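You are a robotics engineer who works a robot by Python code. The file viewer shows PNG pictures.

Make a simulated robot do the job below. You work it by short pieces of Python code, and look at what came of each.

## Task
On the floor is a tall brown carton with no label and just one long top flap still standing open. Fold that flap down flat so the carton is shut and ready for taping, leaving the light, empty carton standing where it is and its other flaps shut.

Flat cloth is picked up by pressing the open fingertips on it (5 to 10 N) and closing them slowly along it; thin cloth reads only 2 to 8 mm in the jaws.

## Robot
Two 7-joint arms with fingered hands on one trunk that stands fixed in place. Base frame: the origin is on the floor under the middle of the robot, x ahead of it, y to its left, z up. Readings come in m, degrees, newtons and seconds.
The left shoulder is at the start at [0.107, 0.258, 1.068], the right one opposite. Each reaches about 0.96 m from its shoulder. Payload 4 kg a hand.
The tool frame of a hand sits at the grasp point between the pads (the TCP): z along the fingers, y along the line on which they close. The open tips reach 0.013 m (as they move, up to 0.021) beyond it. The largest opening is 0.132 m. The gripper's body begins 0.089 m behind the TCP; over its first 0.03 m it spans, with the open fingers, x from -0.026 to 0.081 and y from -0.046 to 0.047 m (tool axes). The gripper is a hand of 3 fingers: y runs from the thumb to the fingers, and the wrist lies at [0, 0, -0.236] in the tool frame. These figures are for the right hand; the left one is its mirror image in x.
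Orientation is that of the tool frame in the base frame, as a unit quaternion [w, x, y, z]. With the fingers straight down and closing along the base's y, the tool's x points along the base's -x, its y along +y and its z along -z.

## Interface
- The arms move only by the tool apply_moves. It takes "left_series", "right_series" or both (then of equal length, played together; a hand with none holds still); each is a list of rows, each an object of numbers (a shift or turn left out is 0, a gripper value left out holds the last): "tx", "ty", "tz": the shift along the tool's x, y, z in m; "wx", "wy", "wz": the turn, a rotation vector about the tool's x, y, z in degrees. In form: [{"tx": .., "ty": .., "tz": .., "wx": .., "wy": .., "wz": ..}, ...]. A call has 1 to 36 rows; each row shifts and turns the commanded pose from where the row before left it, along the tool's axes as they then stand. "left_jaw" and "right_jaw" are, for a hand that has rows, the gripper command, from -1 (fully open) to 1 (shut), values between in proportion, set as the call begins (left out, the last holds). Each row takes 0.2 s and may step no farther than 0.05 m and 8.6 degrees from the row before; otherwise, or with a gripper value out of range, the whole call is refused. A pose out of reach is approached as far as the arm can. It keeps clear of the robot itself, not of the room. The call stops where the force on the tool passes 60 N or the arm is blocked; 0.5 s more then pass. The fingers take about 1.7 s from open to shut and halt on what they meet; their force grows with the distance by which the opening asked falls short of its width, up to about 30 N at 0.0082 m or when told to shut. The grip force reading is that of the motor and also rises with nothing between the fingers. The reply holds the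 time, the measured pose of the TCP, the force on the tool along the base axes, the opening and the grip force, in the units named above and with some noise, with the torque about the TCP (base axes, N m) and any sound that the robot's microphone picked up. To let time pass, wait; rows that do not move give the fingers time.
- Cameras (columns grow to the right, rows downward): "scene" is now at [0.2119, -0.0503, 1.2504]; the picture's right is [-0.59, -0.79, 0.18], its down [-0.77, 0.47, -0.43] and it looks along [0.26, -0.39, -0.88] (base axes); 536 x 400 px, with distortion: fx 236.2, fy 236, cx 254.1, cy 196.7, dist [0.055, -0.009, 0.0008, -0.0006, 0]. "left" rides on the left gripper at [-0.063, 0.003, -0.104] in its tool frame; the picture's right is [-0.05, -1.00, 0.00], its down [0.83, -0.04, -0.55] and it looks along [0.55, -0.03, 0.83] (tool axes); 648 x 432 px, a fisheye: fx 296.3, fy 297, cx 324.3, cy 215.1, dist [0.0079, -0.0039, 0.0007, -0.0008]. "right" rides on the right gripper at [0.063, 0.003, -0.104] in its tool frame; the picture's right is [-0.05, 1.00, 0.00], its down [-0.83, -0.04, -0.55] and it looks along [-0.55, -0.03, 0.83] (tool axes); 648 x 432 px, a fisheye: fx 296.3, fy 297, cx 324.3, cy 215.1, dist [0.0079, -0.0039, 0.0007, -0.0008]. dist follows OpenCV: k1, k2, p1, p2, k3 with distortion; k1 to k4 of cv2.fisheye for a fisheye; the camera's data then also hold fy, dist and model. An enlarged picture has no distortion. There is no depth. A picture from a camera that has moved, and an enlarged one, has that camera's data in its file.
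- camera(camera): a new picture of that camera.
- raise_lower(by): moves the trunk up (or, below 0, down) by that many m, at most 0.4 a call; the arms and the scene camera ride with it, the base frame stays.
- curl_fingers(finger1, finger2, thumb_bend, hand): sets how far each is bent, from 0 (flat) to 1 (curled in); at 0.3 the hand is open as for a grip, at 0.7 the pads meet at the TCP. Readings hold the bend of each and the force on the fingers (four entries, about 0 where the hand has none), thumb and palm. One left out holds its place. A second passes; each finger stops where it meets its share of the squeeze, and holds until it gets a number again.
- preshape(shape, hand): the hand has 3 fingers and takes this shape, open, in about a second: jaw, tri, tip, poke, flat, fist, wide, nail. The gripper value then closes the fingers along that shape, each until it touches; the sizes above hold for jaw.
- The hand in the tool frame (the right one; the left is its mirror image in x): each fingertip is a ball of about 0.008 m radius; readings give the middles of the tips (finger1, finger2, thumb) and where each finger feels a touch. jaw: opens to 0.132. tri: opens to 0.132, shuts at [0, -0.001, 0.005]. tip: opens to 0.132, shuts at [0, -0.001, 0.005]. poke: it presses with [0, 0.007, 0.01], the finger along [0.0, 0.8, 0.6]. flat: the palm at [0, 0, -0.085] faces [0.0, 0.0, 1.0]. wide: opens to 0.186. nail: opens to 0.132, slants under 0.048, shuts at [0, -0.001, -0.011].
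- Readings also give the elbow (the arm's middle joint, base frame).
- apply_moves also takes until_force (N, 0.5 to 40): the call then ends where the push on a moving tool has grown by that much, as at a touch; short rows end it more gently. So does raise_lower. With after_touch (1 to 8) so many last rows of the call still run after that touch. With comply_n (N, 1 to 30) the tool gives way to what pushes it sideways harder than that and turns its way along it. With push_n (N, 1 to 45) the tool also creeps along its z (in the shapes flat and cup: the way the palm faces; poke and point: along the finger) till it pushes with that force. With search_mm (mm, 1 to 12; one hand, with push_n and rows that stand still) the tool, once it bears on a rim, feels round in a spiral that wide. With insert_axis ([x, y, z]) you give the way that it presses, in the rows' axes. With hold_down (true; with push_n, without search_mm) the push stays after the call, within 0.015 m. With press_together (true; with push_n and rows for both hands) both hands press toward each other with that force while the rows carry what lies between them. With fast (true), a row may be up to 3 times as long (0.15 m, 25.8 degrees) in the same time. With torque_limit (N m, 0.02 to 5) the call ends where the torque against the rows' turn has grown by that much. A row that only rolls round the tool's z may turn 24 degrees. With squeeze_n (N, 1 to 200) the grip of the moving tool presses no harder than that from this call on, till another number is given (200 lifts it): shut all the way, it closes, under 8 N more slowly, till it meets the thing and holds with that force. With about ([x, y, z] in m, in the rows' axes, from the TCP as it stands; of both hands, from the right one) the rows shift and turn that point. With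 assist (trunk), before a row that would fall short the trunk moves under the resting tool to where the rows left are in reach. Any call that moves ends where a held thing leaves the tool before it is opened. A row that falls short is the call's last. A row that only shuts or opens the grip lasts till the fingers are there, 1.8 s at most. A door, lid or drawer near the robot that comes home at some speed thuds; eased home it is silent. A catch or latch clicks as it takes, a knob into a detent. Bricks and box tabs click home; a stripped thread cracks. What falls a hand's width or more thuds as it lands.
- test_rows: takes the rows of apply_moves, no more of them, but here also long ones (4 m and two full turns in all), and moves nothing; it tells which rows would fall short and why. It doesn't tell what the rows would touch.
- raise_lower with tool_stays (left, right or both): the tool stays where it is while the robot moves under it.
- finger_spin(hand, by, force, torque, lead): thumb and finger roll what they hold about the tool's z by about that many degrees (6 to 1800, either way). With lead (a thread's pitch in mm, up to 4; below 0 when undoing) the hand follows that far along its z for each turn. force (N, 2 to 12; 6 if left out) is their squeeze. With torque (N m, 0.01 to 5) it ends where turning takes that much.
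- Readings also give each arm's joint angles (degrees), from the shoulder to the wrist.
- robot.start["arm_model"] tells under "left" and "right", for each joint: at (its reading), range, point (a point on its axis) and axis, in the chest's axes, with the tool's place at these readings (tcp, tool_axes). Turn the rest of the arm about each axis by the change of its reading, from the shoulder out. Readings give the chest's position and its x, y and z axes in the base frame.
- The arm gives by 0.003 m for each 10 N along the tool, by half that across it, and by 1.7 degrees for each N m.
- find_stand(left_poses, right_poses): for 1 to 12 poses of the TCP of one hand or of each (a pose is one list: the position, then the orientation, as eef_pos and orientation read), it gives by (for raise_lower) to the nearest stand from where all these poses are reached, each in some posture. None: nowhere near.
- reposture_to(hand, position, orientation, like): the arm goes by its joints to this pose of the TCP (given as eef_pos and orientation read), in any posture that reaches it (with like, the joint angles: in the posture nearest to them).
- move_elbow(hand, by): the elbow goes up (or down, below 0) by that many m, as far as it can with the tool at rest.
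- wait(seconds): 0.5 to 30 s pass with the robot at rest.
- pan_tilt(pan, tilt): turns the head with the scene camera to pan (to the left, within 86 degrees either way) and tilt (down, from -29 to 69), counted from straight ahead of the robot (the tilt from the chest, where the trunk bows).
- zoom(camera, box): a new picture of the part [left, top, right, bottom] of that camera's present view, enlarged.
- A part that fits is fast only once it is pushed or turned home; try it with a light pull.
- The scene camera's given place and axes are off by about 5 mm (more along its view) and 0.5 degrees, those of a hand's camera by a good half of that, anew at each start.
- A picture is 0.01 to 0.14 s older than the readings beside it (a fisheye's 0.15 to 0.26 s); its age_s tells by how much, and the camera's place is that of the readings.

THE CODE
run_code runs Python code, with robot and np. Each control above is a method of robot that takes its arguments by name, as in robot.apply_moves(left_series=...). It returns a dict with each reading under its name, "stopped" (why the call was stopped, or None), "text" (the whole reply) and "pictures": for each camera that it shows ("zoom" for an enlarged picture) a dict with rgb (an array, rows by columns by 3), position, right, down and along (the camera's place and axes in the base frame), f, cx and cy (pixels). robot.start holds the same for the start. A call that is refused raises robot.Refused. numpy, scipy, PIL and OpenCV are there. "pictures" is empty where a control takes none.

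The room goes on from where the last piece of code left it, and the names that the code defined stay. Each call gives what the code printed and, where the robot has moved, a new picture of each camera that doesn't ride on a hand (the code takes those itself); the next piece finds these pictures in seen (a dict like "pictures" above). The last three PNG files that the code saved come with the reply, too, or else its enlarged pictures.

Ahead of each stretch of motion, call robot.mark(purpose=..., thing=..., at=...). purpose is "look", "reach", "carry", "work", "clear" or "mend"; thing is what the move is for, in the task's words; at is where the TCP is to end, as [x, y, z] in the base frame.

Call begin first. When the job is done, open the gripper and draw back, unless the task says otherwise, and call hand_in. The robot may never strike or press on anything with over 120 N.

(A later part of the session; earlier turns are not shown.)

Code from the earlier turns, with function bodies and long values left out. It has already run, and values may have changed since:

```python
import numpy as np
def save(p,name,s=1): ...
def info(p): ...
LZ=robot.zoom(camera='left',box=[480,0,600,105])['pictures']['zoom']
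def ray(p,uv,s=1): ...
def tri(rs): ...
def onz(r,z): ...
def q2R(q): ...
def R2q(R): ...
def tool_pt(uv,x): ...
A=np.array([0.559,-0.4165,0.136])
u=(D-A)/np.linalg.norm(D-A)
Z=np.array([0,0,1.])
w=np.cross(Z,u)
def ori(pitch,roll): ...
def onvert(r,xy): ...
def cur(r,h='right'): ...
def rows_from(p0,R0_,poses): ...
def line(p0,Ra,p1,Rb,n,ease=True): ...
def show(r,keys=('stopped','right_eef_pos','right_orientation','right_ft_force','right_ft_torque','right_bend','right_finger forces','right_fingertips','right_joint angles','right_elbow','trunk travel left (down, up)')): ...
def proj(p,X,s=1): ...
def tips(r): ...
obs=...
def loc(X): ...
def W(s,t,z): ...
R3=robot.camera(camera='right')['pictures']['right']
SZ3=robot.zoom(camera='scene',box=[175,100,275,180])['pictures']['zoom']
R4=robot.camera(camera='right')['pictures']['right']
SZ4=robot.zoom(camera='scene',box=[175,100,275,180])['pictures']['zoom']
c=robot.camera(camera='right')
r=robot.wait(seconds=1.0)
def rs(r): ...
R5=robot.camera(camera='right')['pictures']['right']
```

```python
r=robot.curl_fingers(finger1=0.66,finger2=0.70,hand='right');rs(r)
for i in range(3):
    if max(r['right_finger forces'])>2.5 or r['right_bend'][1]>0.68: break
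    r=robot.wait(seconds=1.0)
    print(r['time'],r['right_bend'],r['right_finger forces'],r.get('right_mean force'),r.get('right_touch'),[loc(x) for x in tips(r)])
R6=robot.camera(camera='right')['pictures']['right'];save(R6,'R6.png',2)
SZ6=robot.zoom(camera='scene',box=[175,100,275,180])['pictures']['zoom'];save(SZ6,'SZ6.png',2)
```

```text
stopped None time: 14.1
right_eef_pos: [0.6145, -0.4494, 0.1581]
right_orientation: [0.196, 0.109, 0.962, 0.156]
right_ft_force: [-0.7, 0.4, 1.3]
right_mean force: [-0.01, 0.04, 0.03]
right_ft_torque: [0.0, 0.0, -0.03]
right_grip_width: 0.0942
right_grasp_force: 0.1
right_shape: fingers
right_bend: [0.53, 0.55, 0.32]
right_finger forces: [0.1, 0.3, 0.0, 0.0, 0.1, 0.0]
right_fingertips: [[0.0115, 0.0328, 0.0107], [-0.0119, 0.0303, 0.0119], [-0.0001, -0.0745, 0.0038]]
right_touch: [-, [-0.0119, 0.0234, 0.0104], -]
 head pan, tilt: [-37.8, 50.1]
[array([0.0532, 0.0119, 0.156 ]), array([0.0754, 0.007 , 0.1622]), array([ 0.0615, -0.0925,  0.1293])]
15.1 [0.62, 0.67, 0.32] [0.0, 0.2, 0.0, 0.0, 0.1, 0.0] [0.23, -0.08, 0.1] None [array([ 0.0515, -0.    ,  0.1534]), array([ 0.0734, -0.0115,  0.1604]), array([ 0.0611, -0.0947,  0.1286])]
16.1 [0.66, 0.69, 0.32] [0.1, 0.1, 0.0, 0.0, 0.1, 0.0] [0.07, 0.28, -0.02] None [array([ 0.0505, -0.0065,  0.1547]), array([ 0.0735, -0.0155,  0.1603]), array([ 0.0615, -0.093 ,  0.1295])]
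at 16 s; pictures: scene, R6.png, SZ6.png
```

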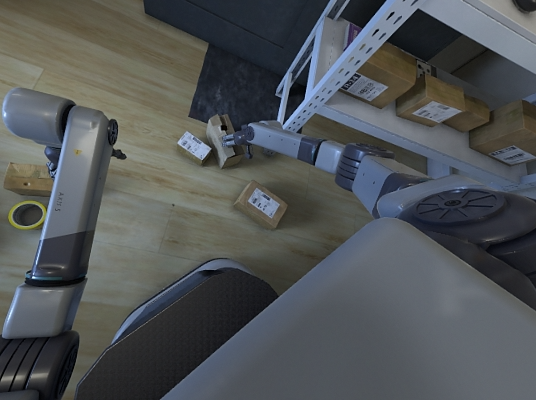

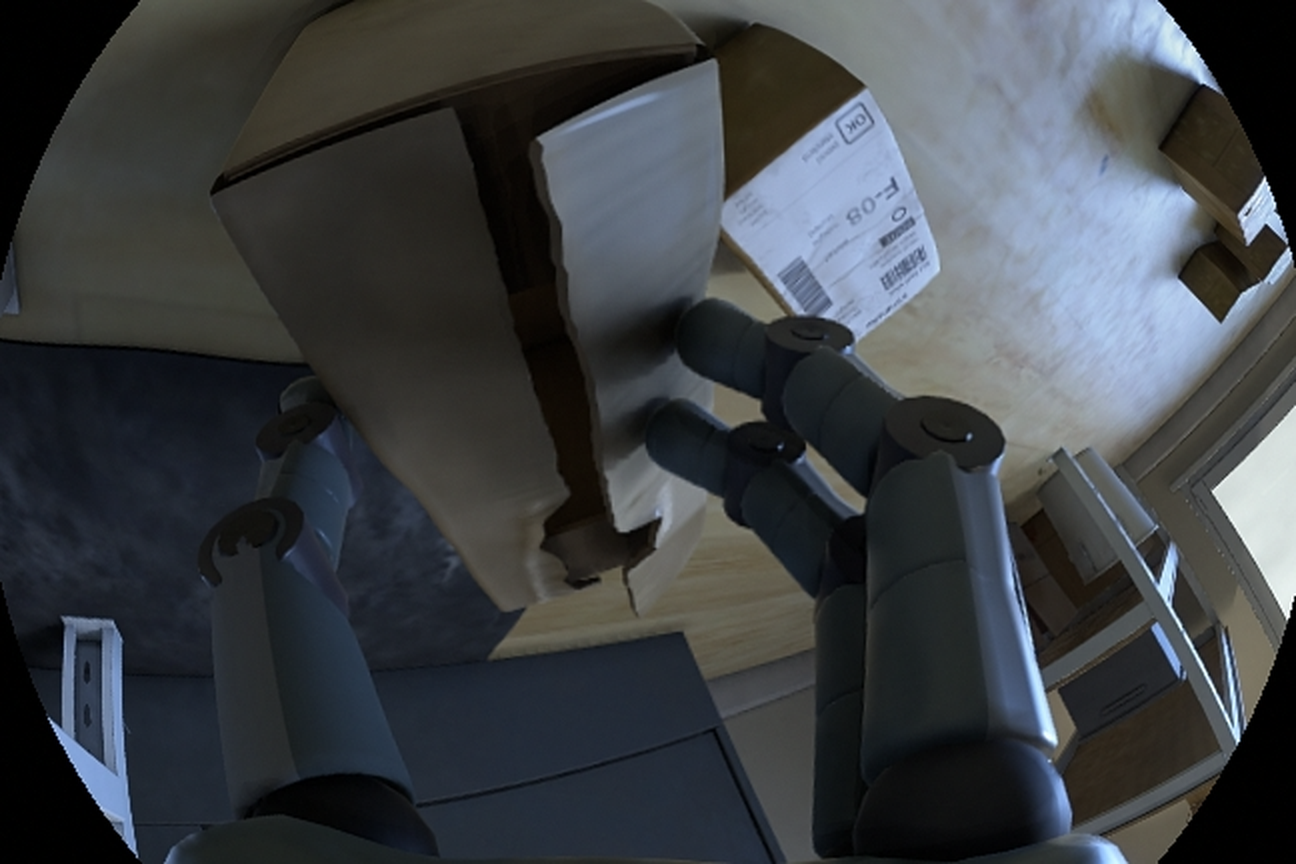

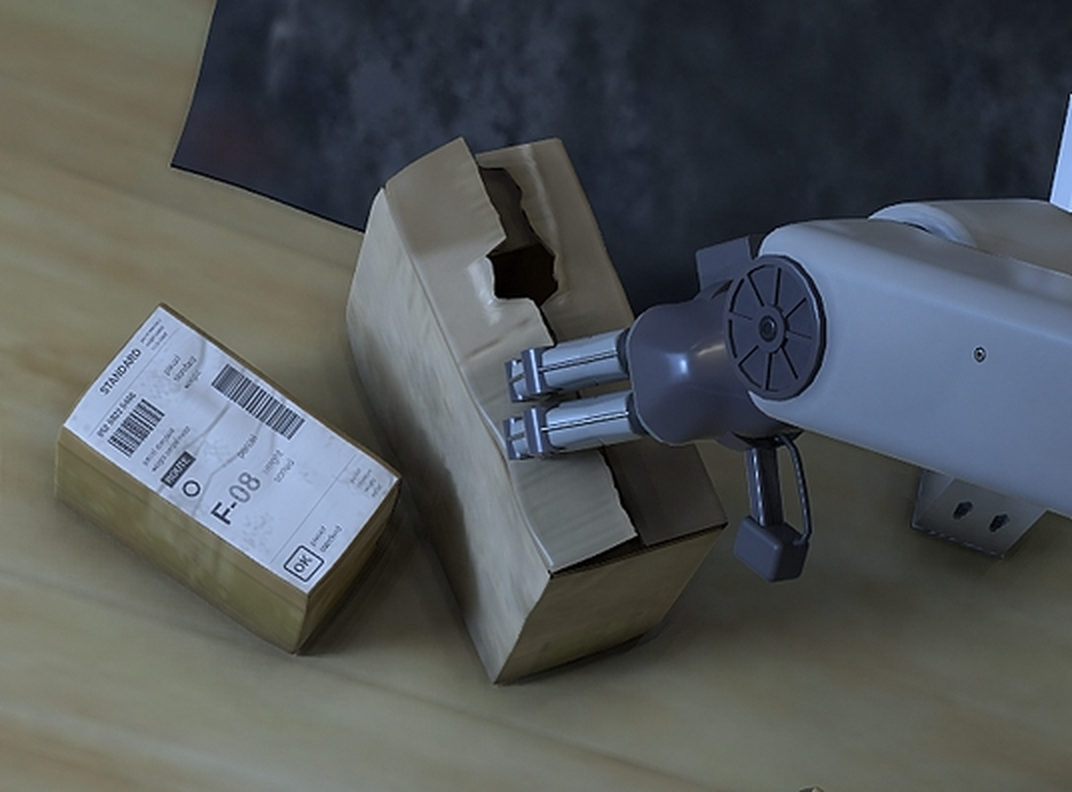

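```python
for k,uv in {'A':(712,39),'hingeN':(738,57),'Btop':(227,185),'E':(957,129),'H':(474,98),'C':(511,610),'F':(779,603),'notch':(814,517)}.items():
    v=[(p,x) for p,x in obs[k]]+[(R3,uv)]
    X,e=tri([ray(p,x,2) for p,x in v]);X2,e2=tri([ray(p,x,2) for p,x in v if p is not LZ])
    print(k,loc(X),e,loc(X2),e2)
def ons(rr,s):
    o,d=rr;return loc(o+d*(s-(o-A)@u)/(d@u))
for n,p,uv in [('hinge3',R3,(738,57)),('E3',R3,(957,129)),('H3',R3,(474,98)),('B3',R3,(227,185)),('hinge6',R6,(714,59)),('E6',R6,(538,139)),('H6',R6,(453,107)),('B6',R6,(211,193))]:
    print(n,ons(ray(p,uv,2),-0.002))
r=robot.curl_fingers(finger1=0.76,finger2=0.77,hand='right');rs(r)
R7=robot.camera(camera='right')['pictures']['right'];save(R7,'R7.png',2)
```

```text
A [-0.0019  0.0006  0.1356] [1.2, 1.4, 1.4, 1.3, 1.8] [-0.0034  0.      0.1377] [0.8, 1.4, 0.7, 1.6]
hingeN [-0.0004  0.0018  0.1414] [1.5, 2.2, 1.9, 1.9, 1.3] [-0.0022  0.0008  0.1445] [0.7, 1.9, 1.2, 1.1]
Btop [-0.0022 -0.0832  0.1393] [2.5, 2.1, 1.2, 3.6, 1.6] [-0.005  -0.0824  0.1445] [0.7, 1.3, 0.7, 1.2]
E [-0.002   0.0162  0.179 ] [1.9, 1.5, 0.8, 1.6, 2.2] [-0.0035  0.0151  0.1808] [0.9, 1.3, 0.1, 2.1]
H [-0.0023 -0.042   0.1424] [1.4, 1.5, 0.9, 1.7, 1.6] [-0.0044 -0.0422  0.1459] [1.0, 1.1, 0.3, 0.9]
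C [ 0.1887 -0.0822  0.1407] [1.7, 3.1, 0.9, 3.0, 1.9] [ 0.1861 -0.0822  0.1428] [1.0, 2.3, 0.9, 2.6]
F [0.1867 0.0166 0.1786] [1.8, 4.1, 3.0, 2.3, 1.6] [0.1836 0.0157 0.1804] [1.7, 3.5, 2.5, 2.6]
notch [0.1108 0.0153 0.1777] [1.7, 3.3, 2.6, 2.5, 1.2] [0.1084 0.0143 0.1796] [1.5, 2.7, 2.0, 2.1]
hinge3 [-0.002   0.0009  0.1422]
E3 [-0.002   0.0196  0.1749]
H3 [-0.002  -0.0421  0.1372]
B3 [-0.002  -0.0854  0.1342]
hinge6 [-0.002  -0.0031  0.1409]
E6 [-0.002  -0.0366  0.1579]
H6 [-0.002  -0.0459  0.1376]
B6 [-0.002  -0.0894  0.1334]
stopped None time: 17.4
right_eef_pos: [0.6143, -0.4497, 0.1583]
right_orientation: [0.196, 0.108, 0.962, 0.156]
right_ft_force: [0.4, 0.1, 0.2]
right_mean force: [0.12, 0.03, 0.31]
right_ft_torque: [-0.01, -0.02, 0.0]
right_grip_width: 0.0605
right_grasp_force: 0.4
right_shape: fingers
right_bend: [0.75, 0.76, 0.32]
right_finger forces: [0.2, 0.0, 0.0, 0.1, 0.2, 0.0]
right_fingertips: [[0.0122, -0.0011, -0.0015], [-0.0122, -0.0028, -0.0007], [-0.0003, -0.0747, 0.0038]]
 head pan, tilt: [-37.8, 50.1]
[array([ 0.0479, -0.0241,  0.155 ]), array([ 0.071 , -0.0284,  0.1621]), array([ 0.0616, -0.0931,  0.1295])]
at 17 s; pictures: scene, R7.png
```

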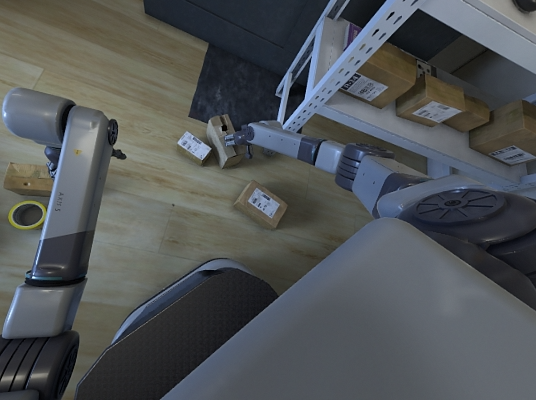

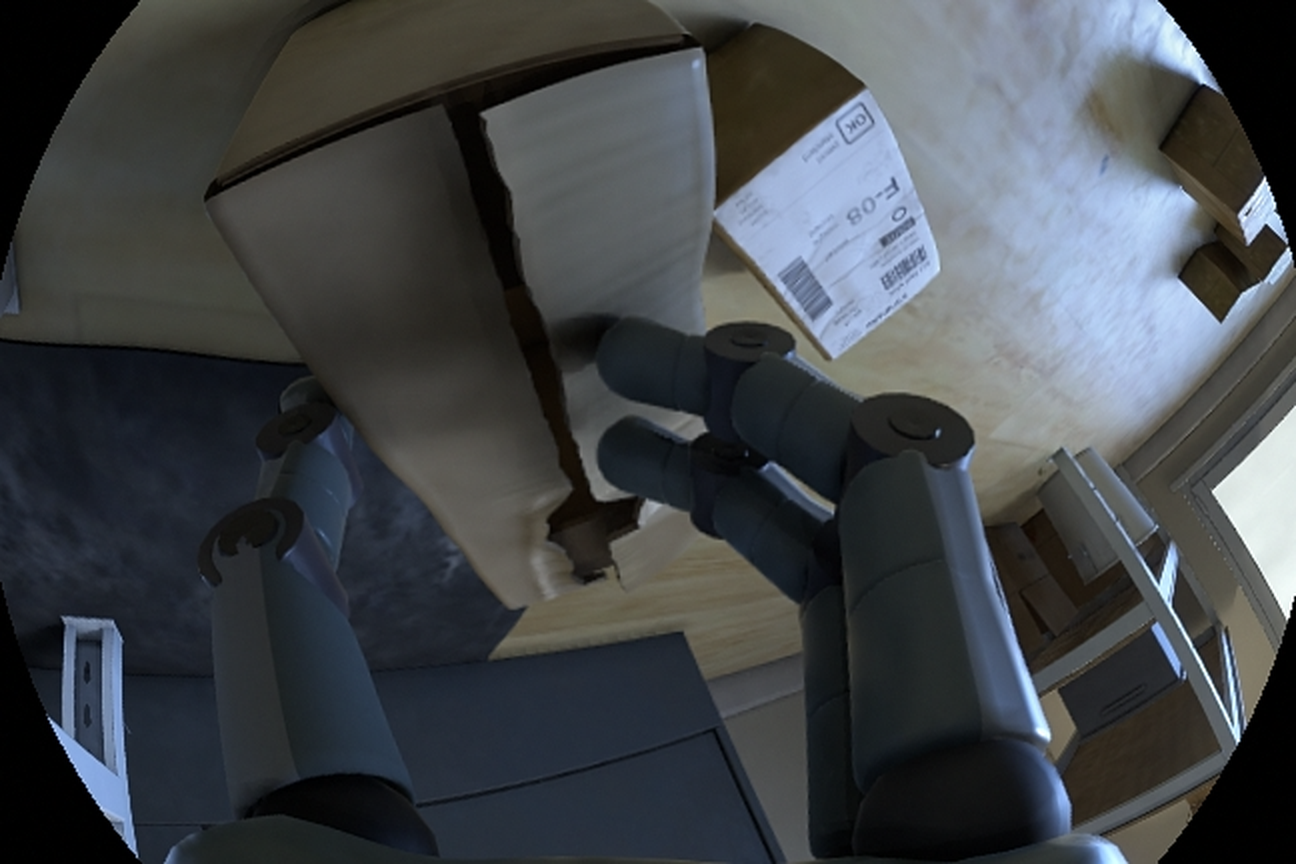

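```python
pc,Rc=cur(r)
d=-Z*0.009-w*0.002
rows=rows_from(pc,Rc,line(pc,Rc,pc+d,Rc,9,ease=False))
robot.mark(purpose='work',thing='press the long flap of the carton flat',at=[float(x) for x in pc+d])
r=robot.apply_moves(right_series=rows,until_force=2.0);rs(r)
R8=robot.camera(camera='right')['pictures']['right'];save(R8,'R8.png',2)
LZ8=robot.zoom(camera='left',box=[545,60,648,205])['pictures']['zoom'];save(LZ8,'LZ8.png',1.5)
SZ8=robot.zoom(camera='scene',box=[175,100,275,180])['pictures']['zoom'];save(SZ8,'SZ8.png',2)
```

```text
stopped stopped in row 8 (right hand): the force on the tool changed by as much as was asked; the commanded pose now lies on the row's line, as far along as the tool got time: 19.6
right_eef_pos: [0.6149, -0.4527, 0.1541]
right_orientation: [0.196, 0.108, 0.962, 0.156]
right_ft_force: [-1.2, -0.8, 1.4]
right_ft_torque: [-0.01, 0.04, 0.0]
right_grip_width: 0.0592
right_grasp_force: 0.3
right_shape: fingers
right_bend: [0.76, 0.77, 0.32]
right_finger forces: [1.3, 0.0, 0.1, 0.0, 0.1, 0.0]
right_fingertips: [[0.012, -0.0023, -0.0022], [-0.0118, -0.0037, -0.0043], [-0.0003, -0.0747, 0.0038]]
right_touch: [[0.0166, -0.0057, 0.0063], -, -]
 head pan, tilt: [-37.8, 50.1]
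heard: thud
stopped in row 8 (right hand): the force on the tool changed by as much as was asked; the commanded pose now lies on the row's line, as far along as the tool got
[array([ 0.0489, -0.0283,  0.1511]), array([ 0.0703, -0.0332,  0.1606]), array([ 0.0627, -0.0959,  0.1253])]
at 20 s; pictures: scene, R8.png, LZ8.png, SZ8.png
```

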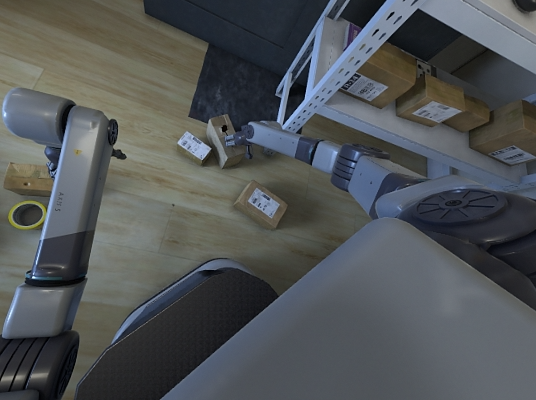

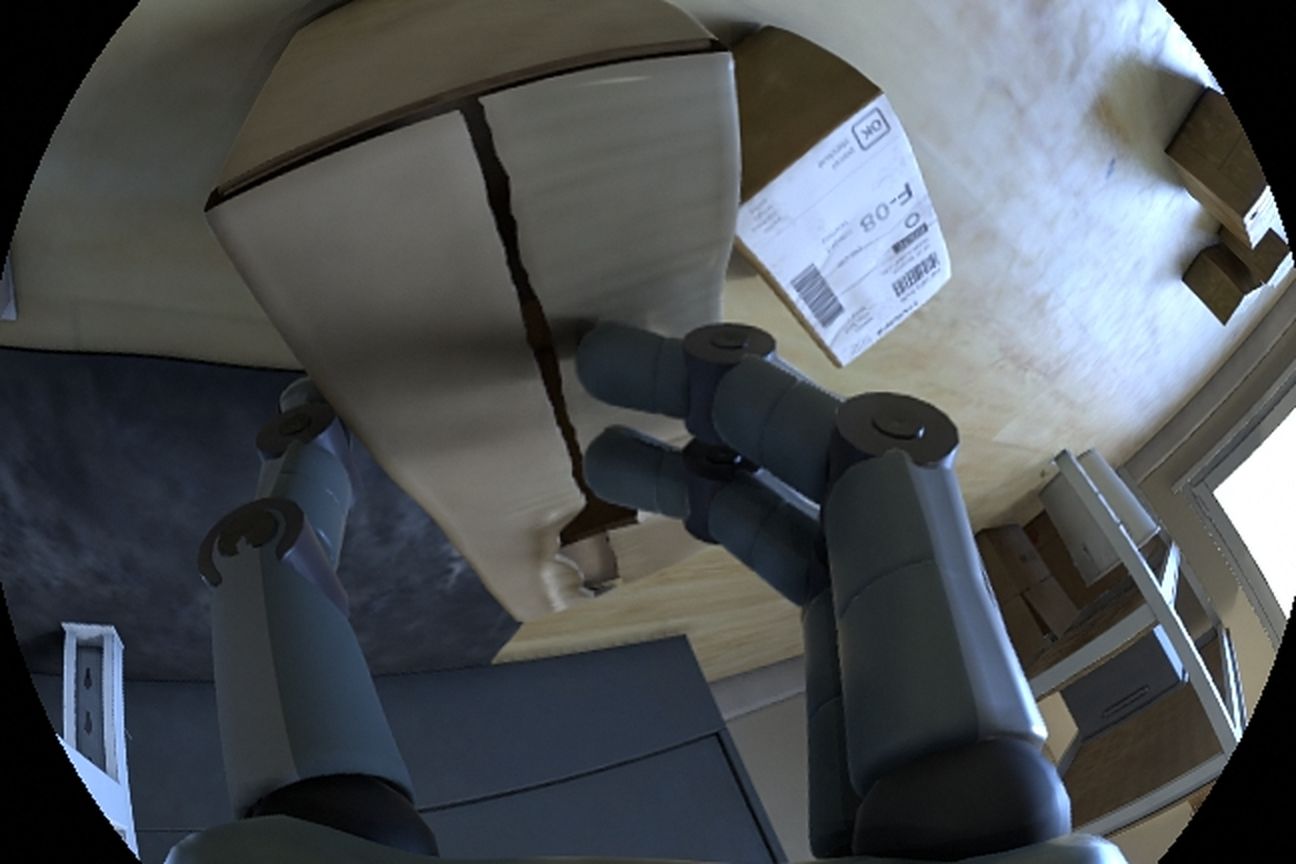

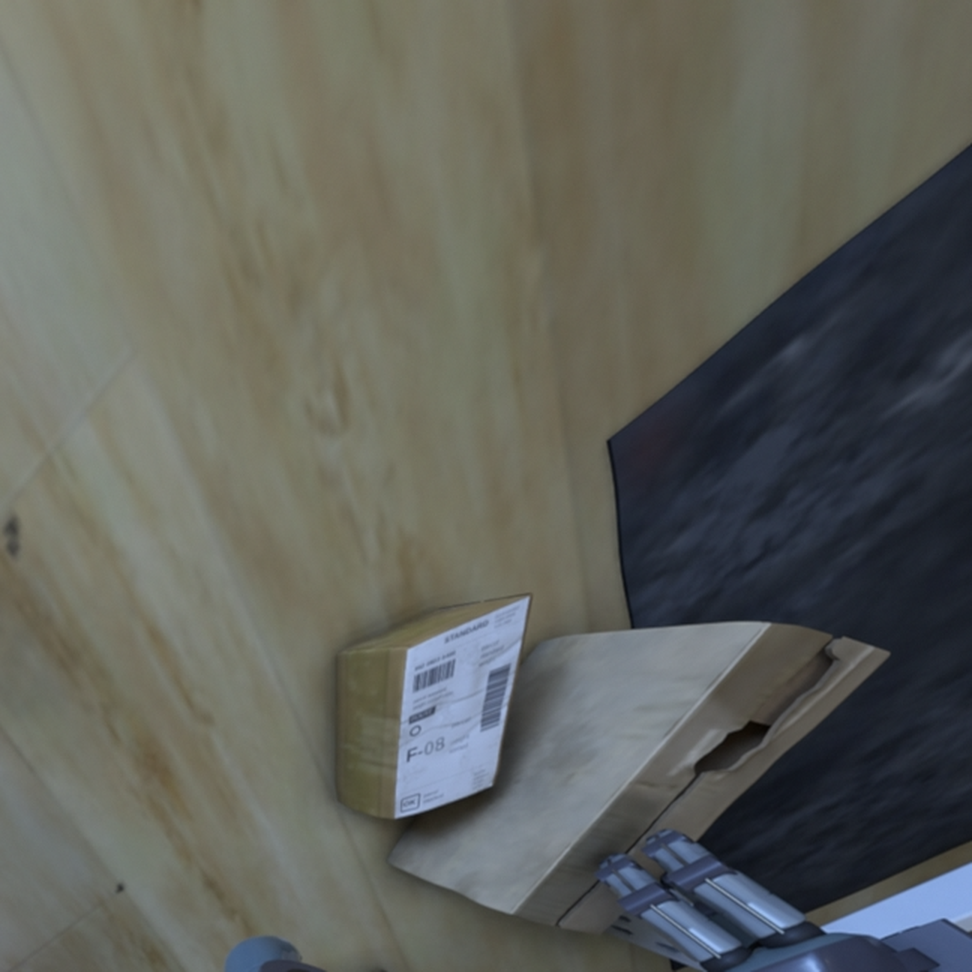

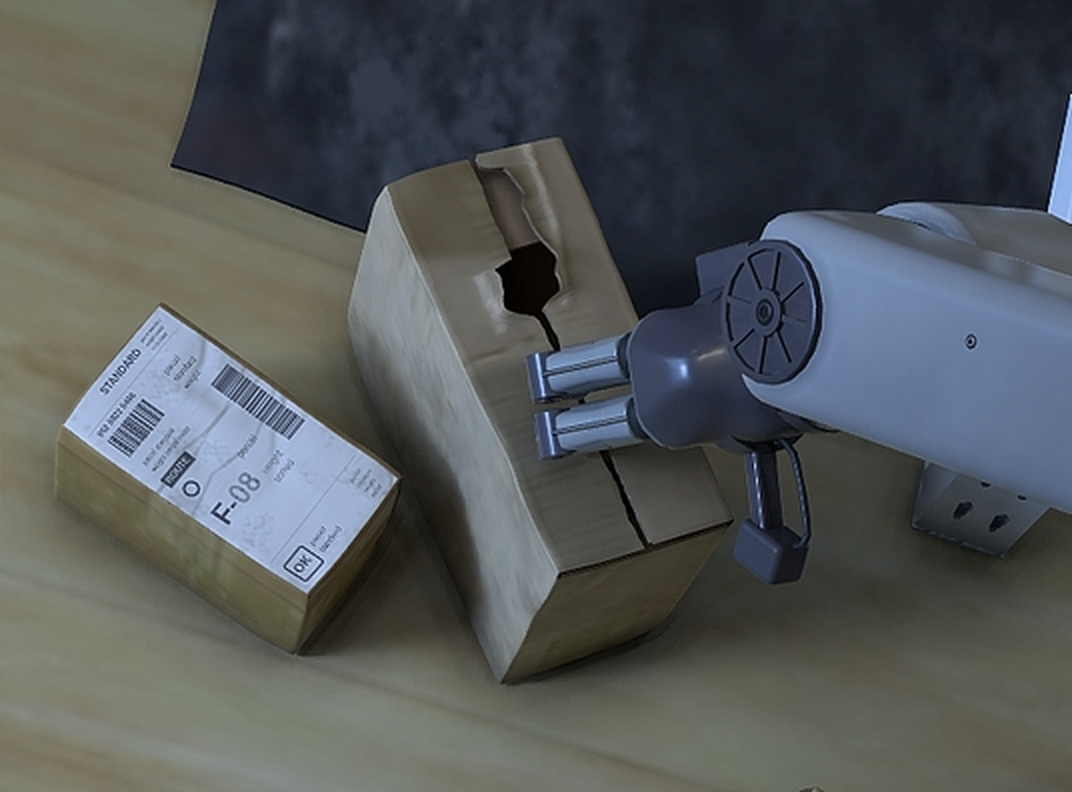

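```python
pc,Rc=cur(r)
poses=[(pc+Z*dz-w*dw,Rc) for dz,dw in [(0.004,0.0003),(0.012,0.002),(0.026,0.003),(0.046,0.003)]]
rows=rows_from(pc,Rc,poses)
robot.mark(purpose='clear',thing='tall brown carton',at=[float(x) for x in poses[-1][0]])
r=robot.apply_moves(right_series=rows);rs(r)
R9=robot.camera(camera='right')['pictures']['right'];save(R9,'R9.png',2)
LZ9=robot.zoom(camera='left',box=[545,60,648,205])['pictures']['zoom'];save(LZ9,'LZ9.png',1.5)
```

```text
stopped None time: 20.8
right_eef_pos: [0.6138, -0.4544, 0.1991]
right_orientation: [0.194, 0.109, 0.962, 0.157]
right_ft_force: [-0.8, -0.4, 0.0]
right_ft_torque: [-0.03, -0.03, 0.0]
right_grip_width: 0.0594
right_grasp_force: 0.1
right_shape: fingers
right_bend: [0.76, 0.77, 0.32]
right_finger forces: [0.0, 0.1, 0.1, 0.1, 0.0, 0.1]
right_fingertips: [[0.0119, -0.0016, -0.0033], [-0.0118, -0.0037, -0.0043], [-0.0003, -0.0747, 0.0038]]
 head pan, tilt: [-37.8, 50.1]
[array([ 0.0478, -0.0298,  0.1974]), array([ 0.0695, -0.0351,  0.2056]), array([ 0.0617, -0.0977,  0.1701])]
at 21 s; pictures: scene, R9.png, LZ9.png
```

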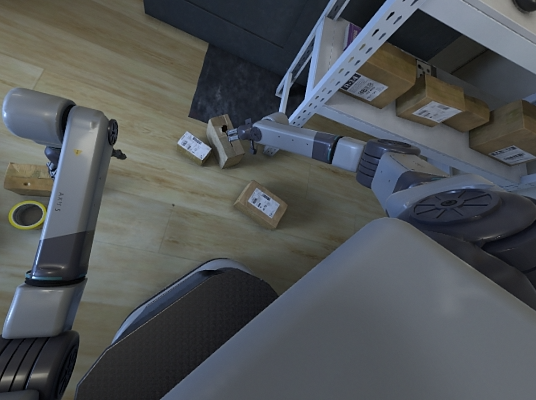

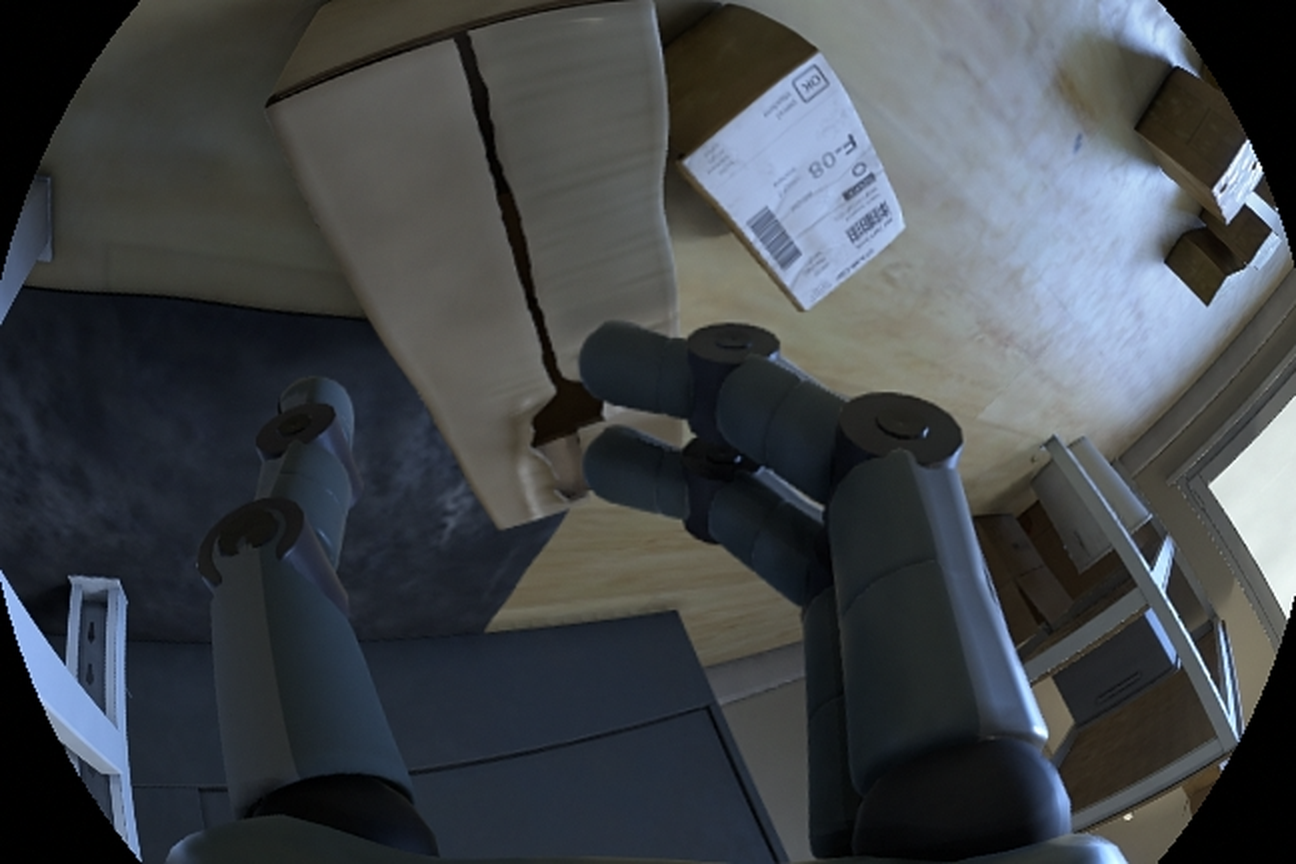

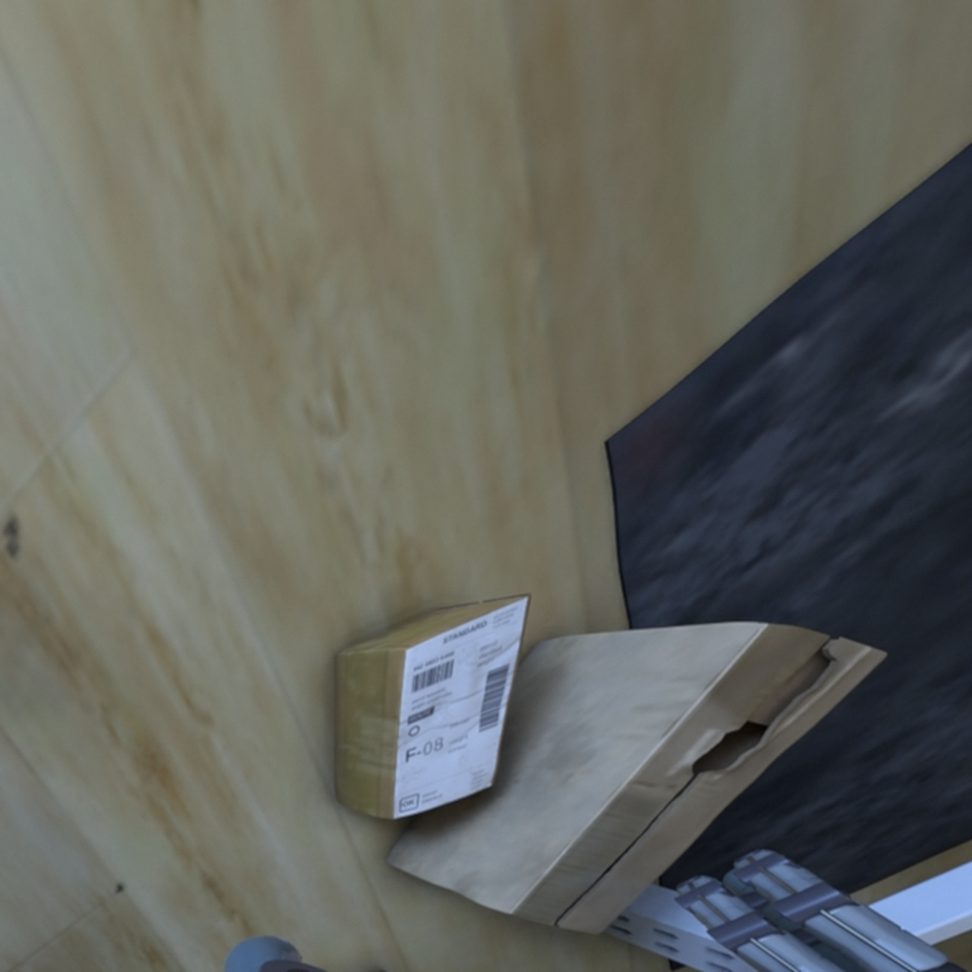

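```python
pc,Rc=cur(r)
pe=np.array([0.53,-0.41,0.31]);Re=ori(21,10)
rows=rows_from(pc,Rc,line(pc,Rc,pe,Re,6))
t=robot.test_rows(right_series=rows)['text'];print(t);assert t.startswith('every row')
robot.mark(purpose='clear',thing='tall brown carton',at=[float(x) for x in pe])
r=robot.apply_moves(right_series=rows,right_jaw=-1);rs(r);print(r['right_elbow'])
R10=robot.camera(camera='right')['pictures']['right'];save(R10,'R10.png',2)
LZ10=robot.zoom(camera='left',box=[545,60,648,205])['pictures']['zoom'];save(LZ10,'LZ10.png',1.5)
SZ10=robot.zoom(camera='scene',box=[175,100,275,180])['pictures']['zoom'];save(SZ10,'SZ10.png',2)
print('near bottom corner before/after',onz(ray(SZ3,(492,683),2),0).round(4),onz(ray(SZ8,(505,683),2),0).round(4))
```

```text
every row is in reach
right fingertips at the last pose, as now bent (base frame): [[0.519, -0.411, 0.308], [0.54, -0.418, 0.317], [0.521, -0.483, 0.293]]
stopped None time: 22.5
right_eef_pos: [0.5303, -0.4122, 0.3093]
right_orientation: [0.185, 0.092, 0.976, 0.071]
right_ft_force: [0.5, -0.5, -0.3]
right_ft_torque: [0.02, 0.0, 0.02]
right_grip_width: 0.1313
right_grasp_force: 0.1
right_shape: jaw
right_bend: [0.3, 0.3, 0.3]
right_finger forces: [0.1, 0.0, 0.0, 0.0, 0.0, 0.0]
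right_fingertips: [[0.0119, 0.0741, 0.0053], [-0.012, 0.0738, 0.005], [-0.0003, -0.0747, 0.0038]]
 head pan, tilt: [-37.8, 50.1]
[array([-0.0385,  0.0743,  0.3131]), array([-0.0162,  0.0725,  0.3216]), array([-0.0272, -0.0733,  0.293 ])]
[0.1602, -0.5645, 0.7605]
near bottom corner before/after [ 0.5614 -0.4292  0.    ] [ 0.5585 -0.4349  0.    ]
at 22 s; pictures: scene, R10.png, LZ10.png, SZ10.png
```

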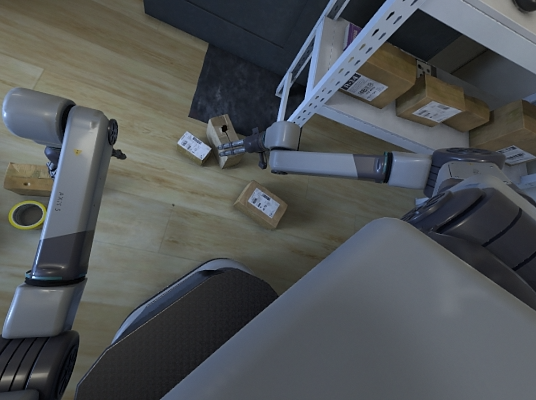

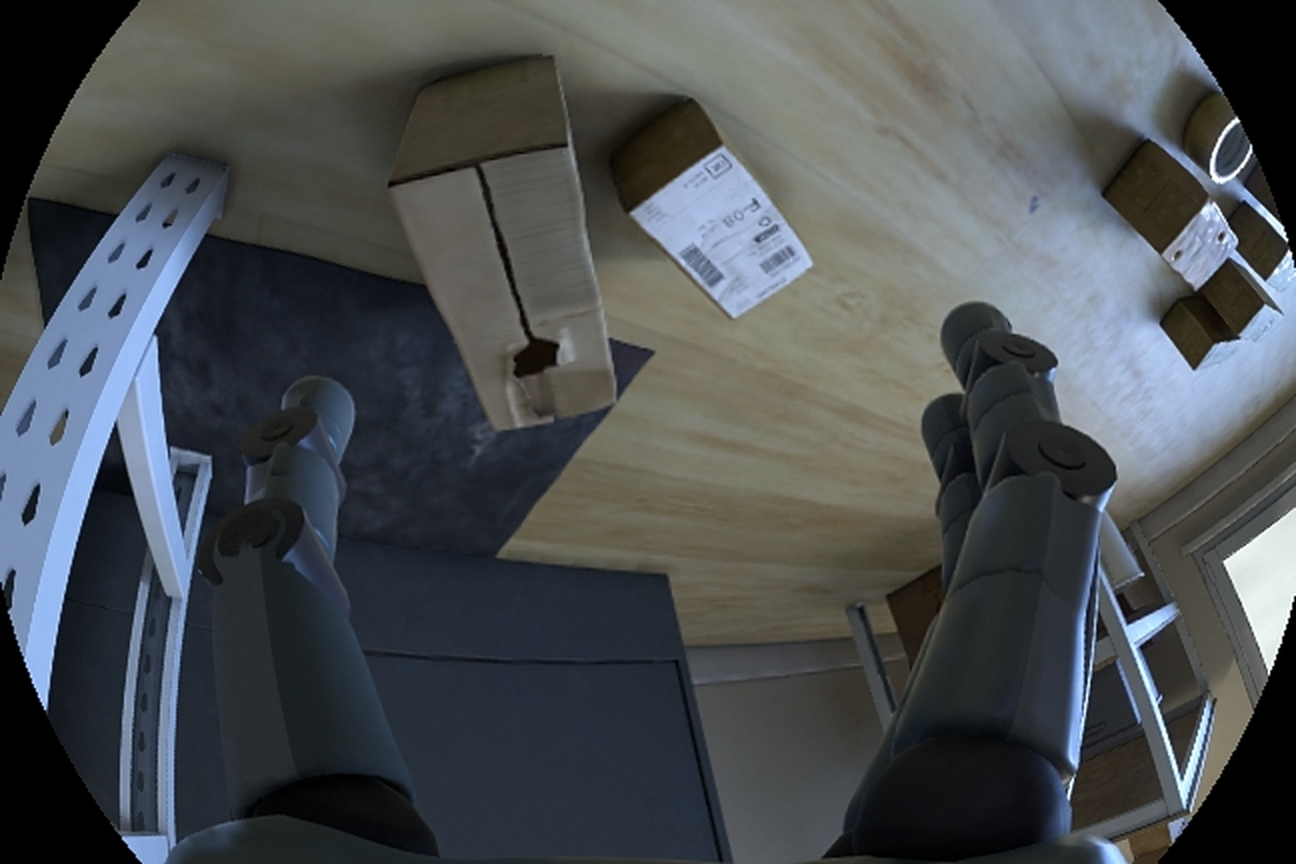

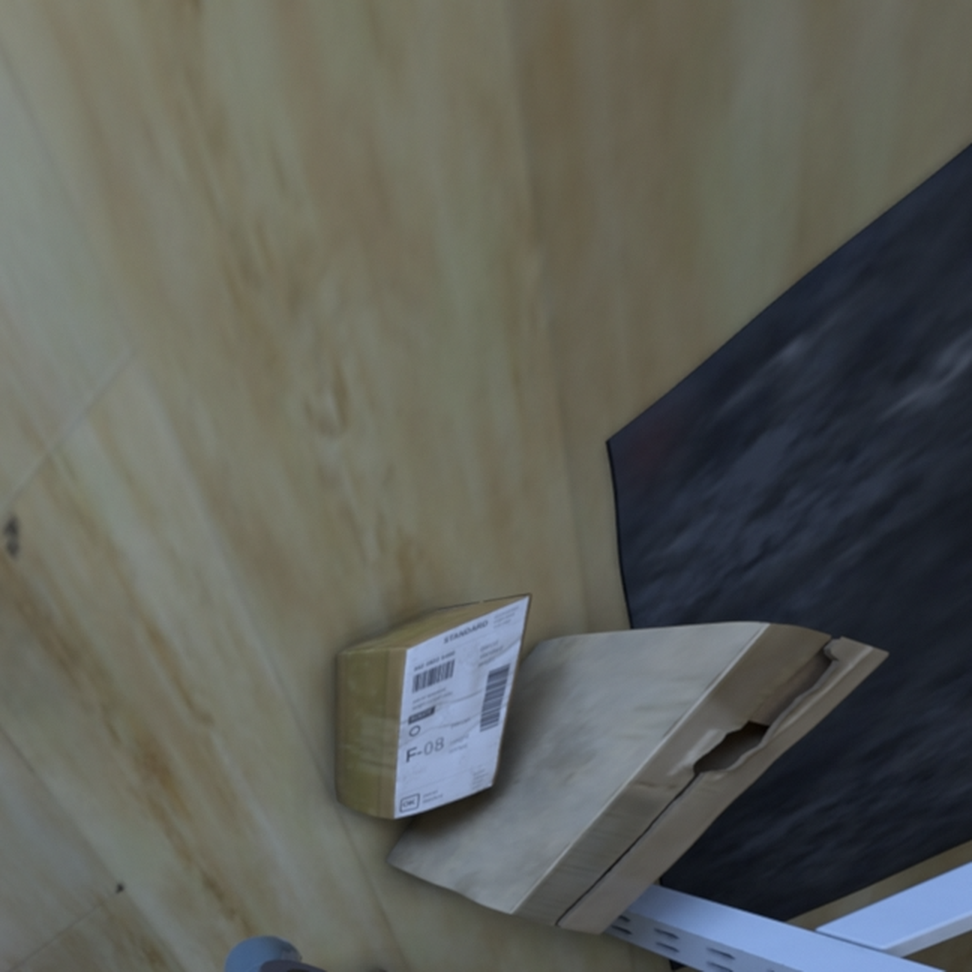

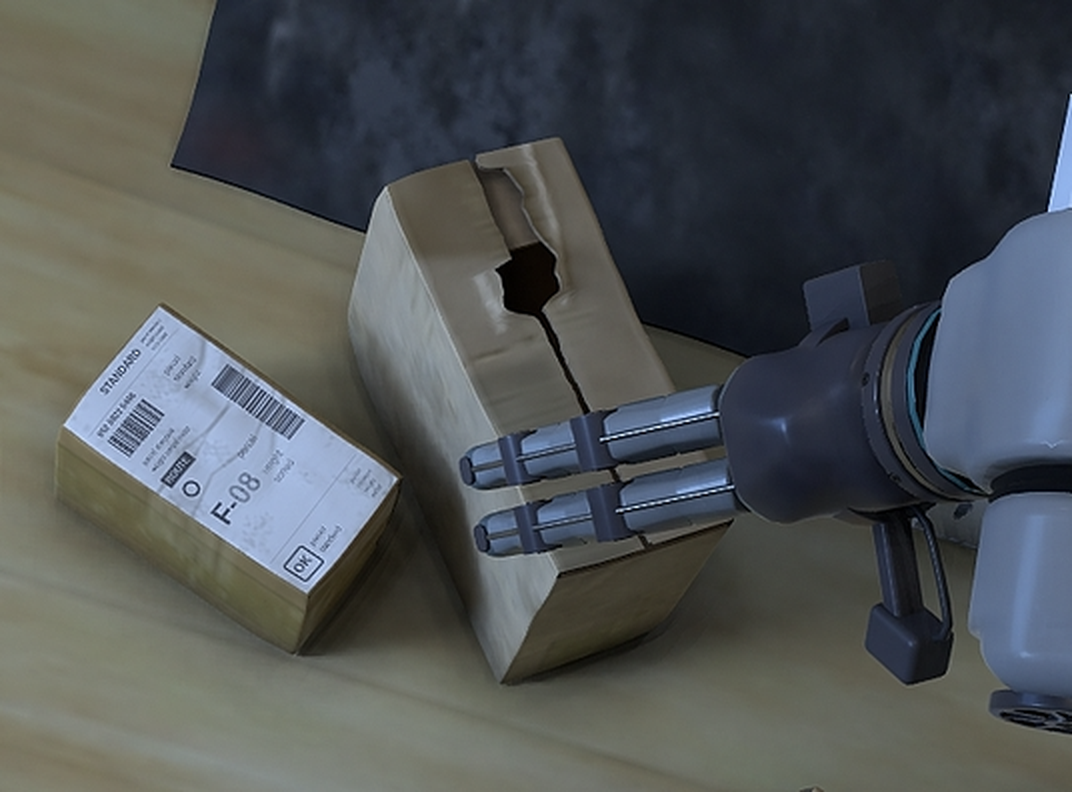

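Request:
hand_in()

```text
Handed in.
```

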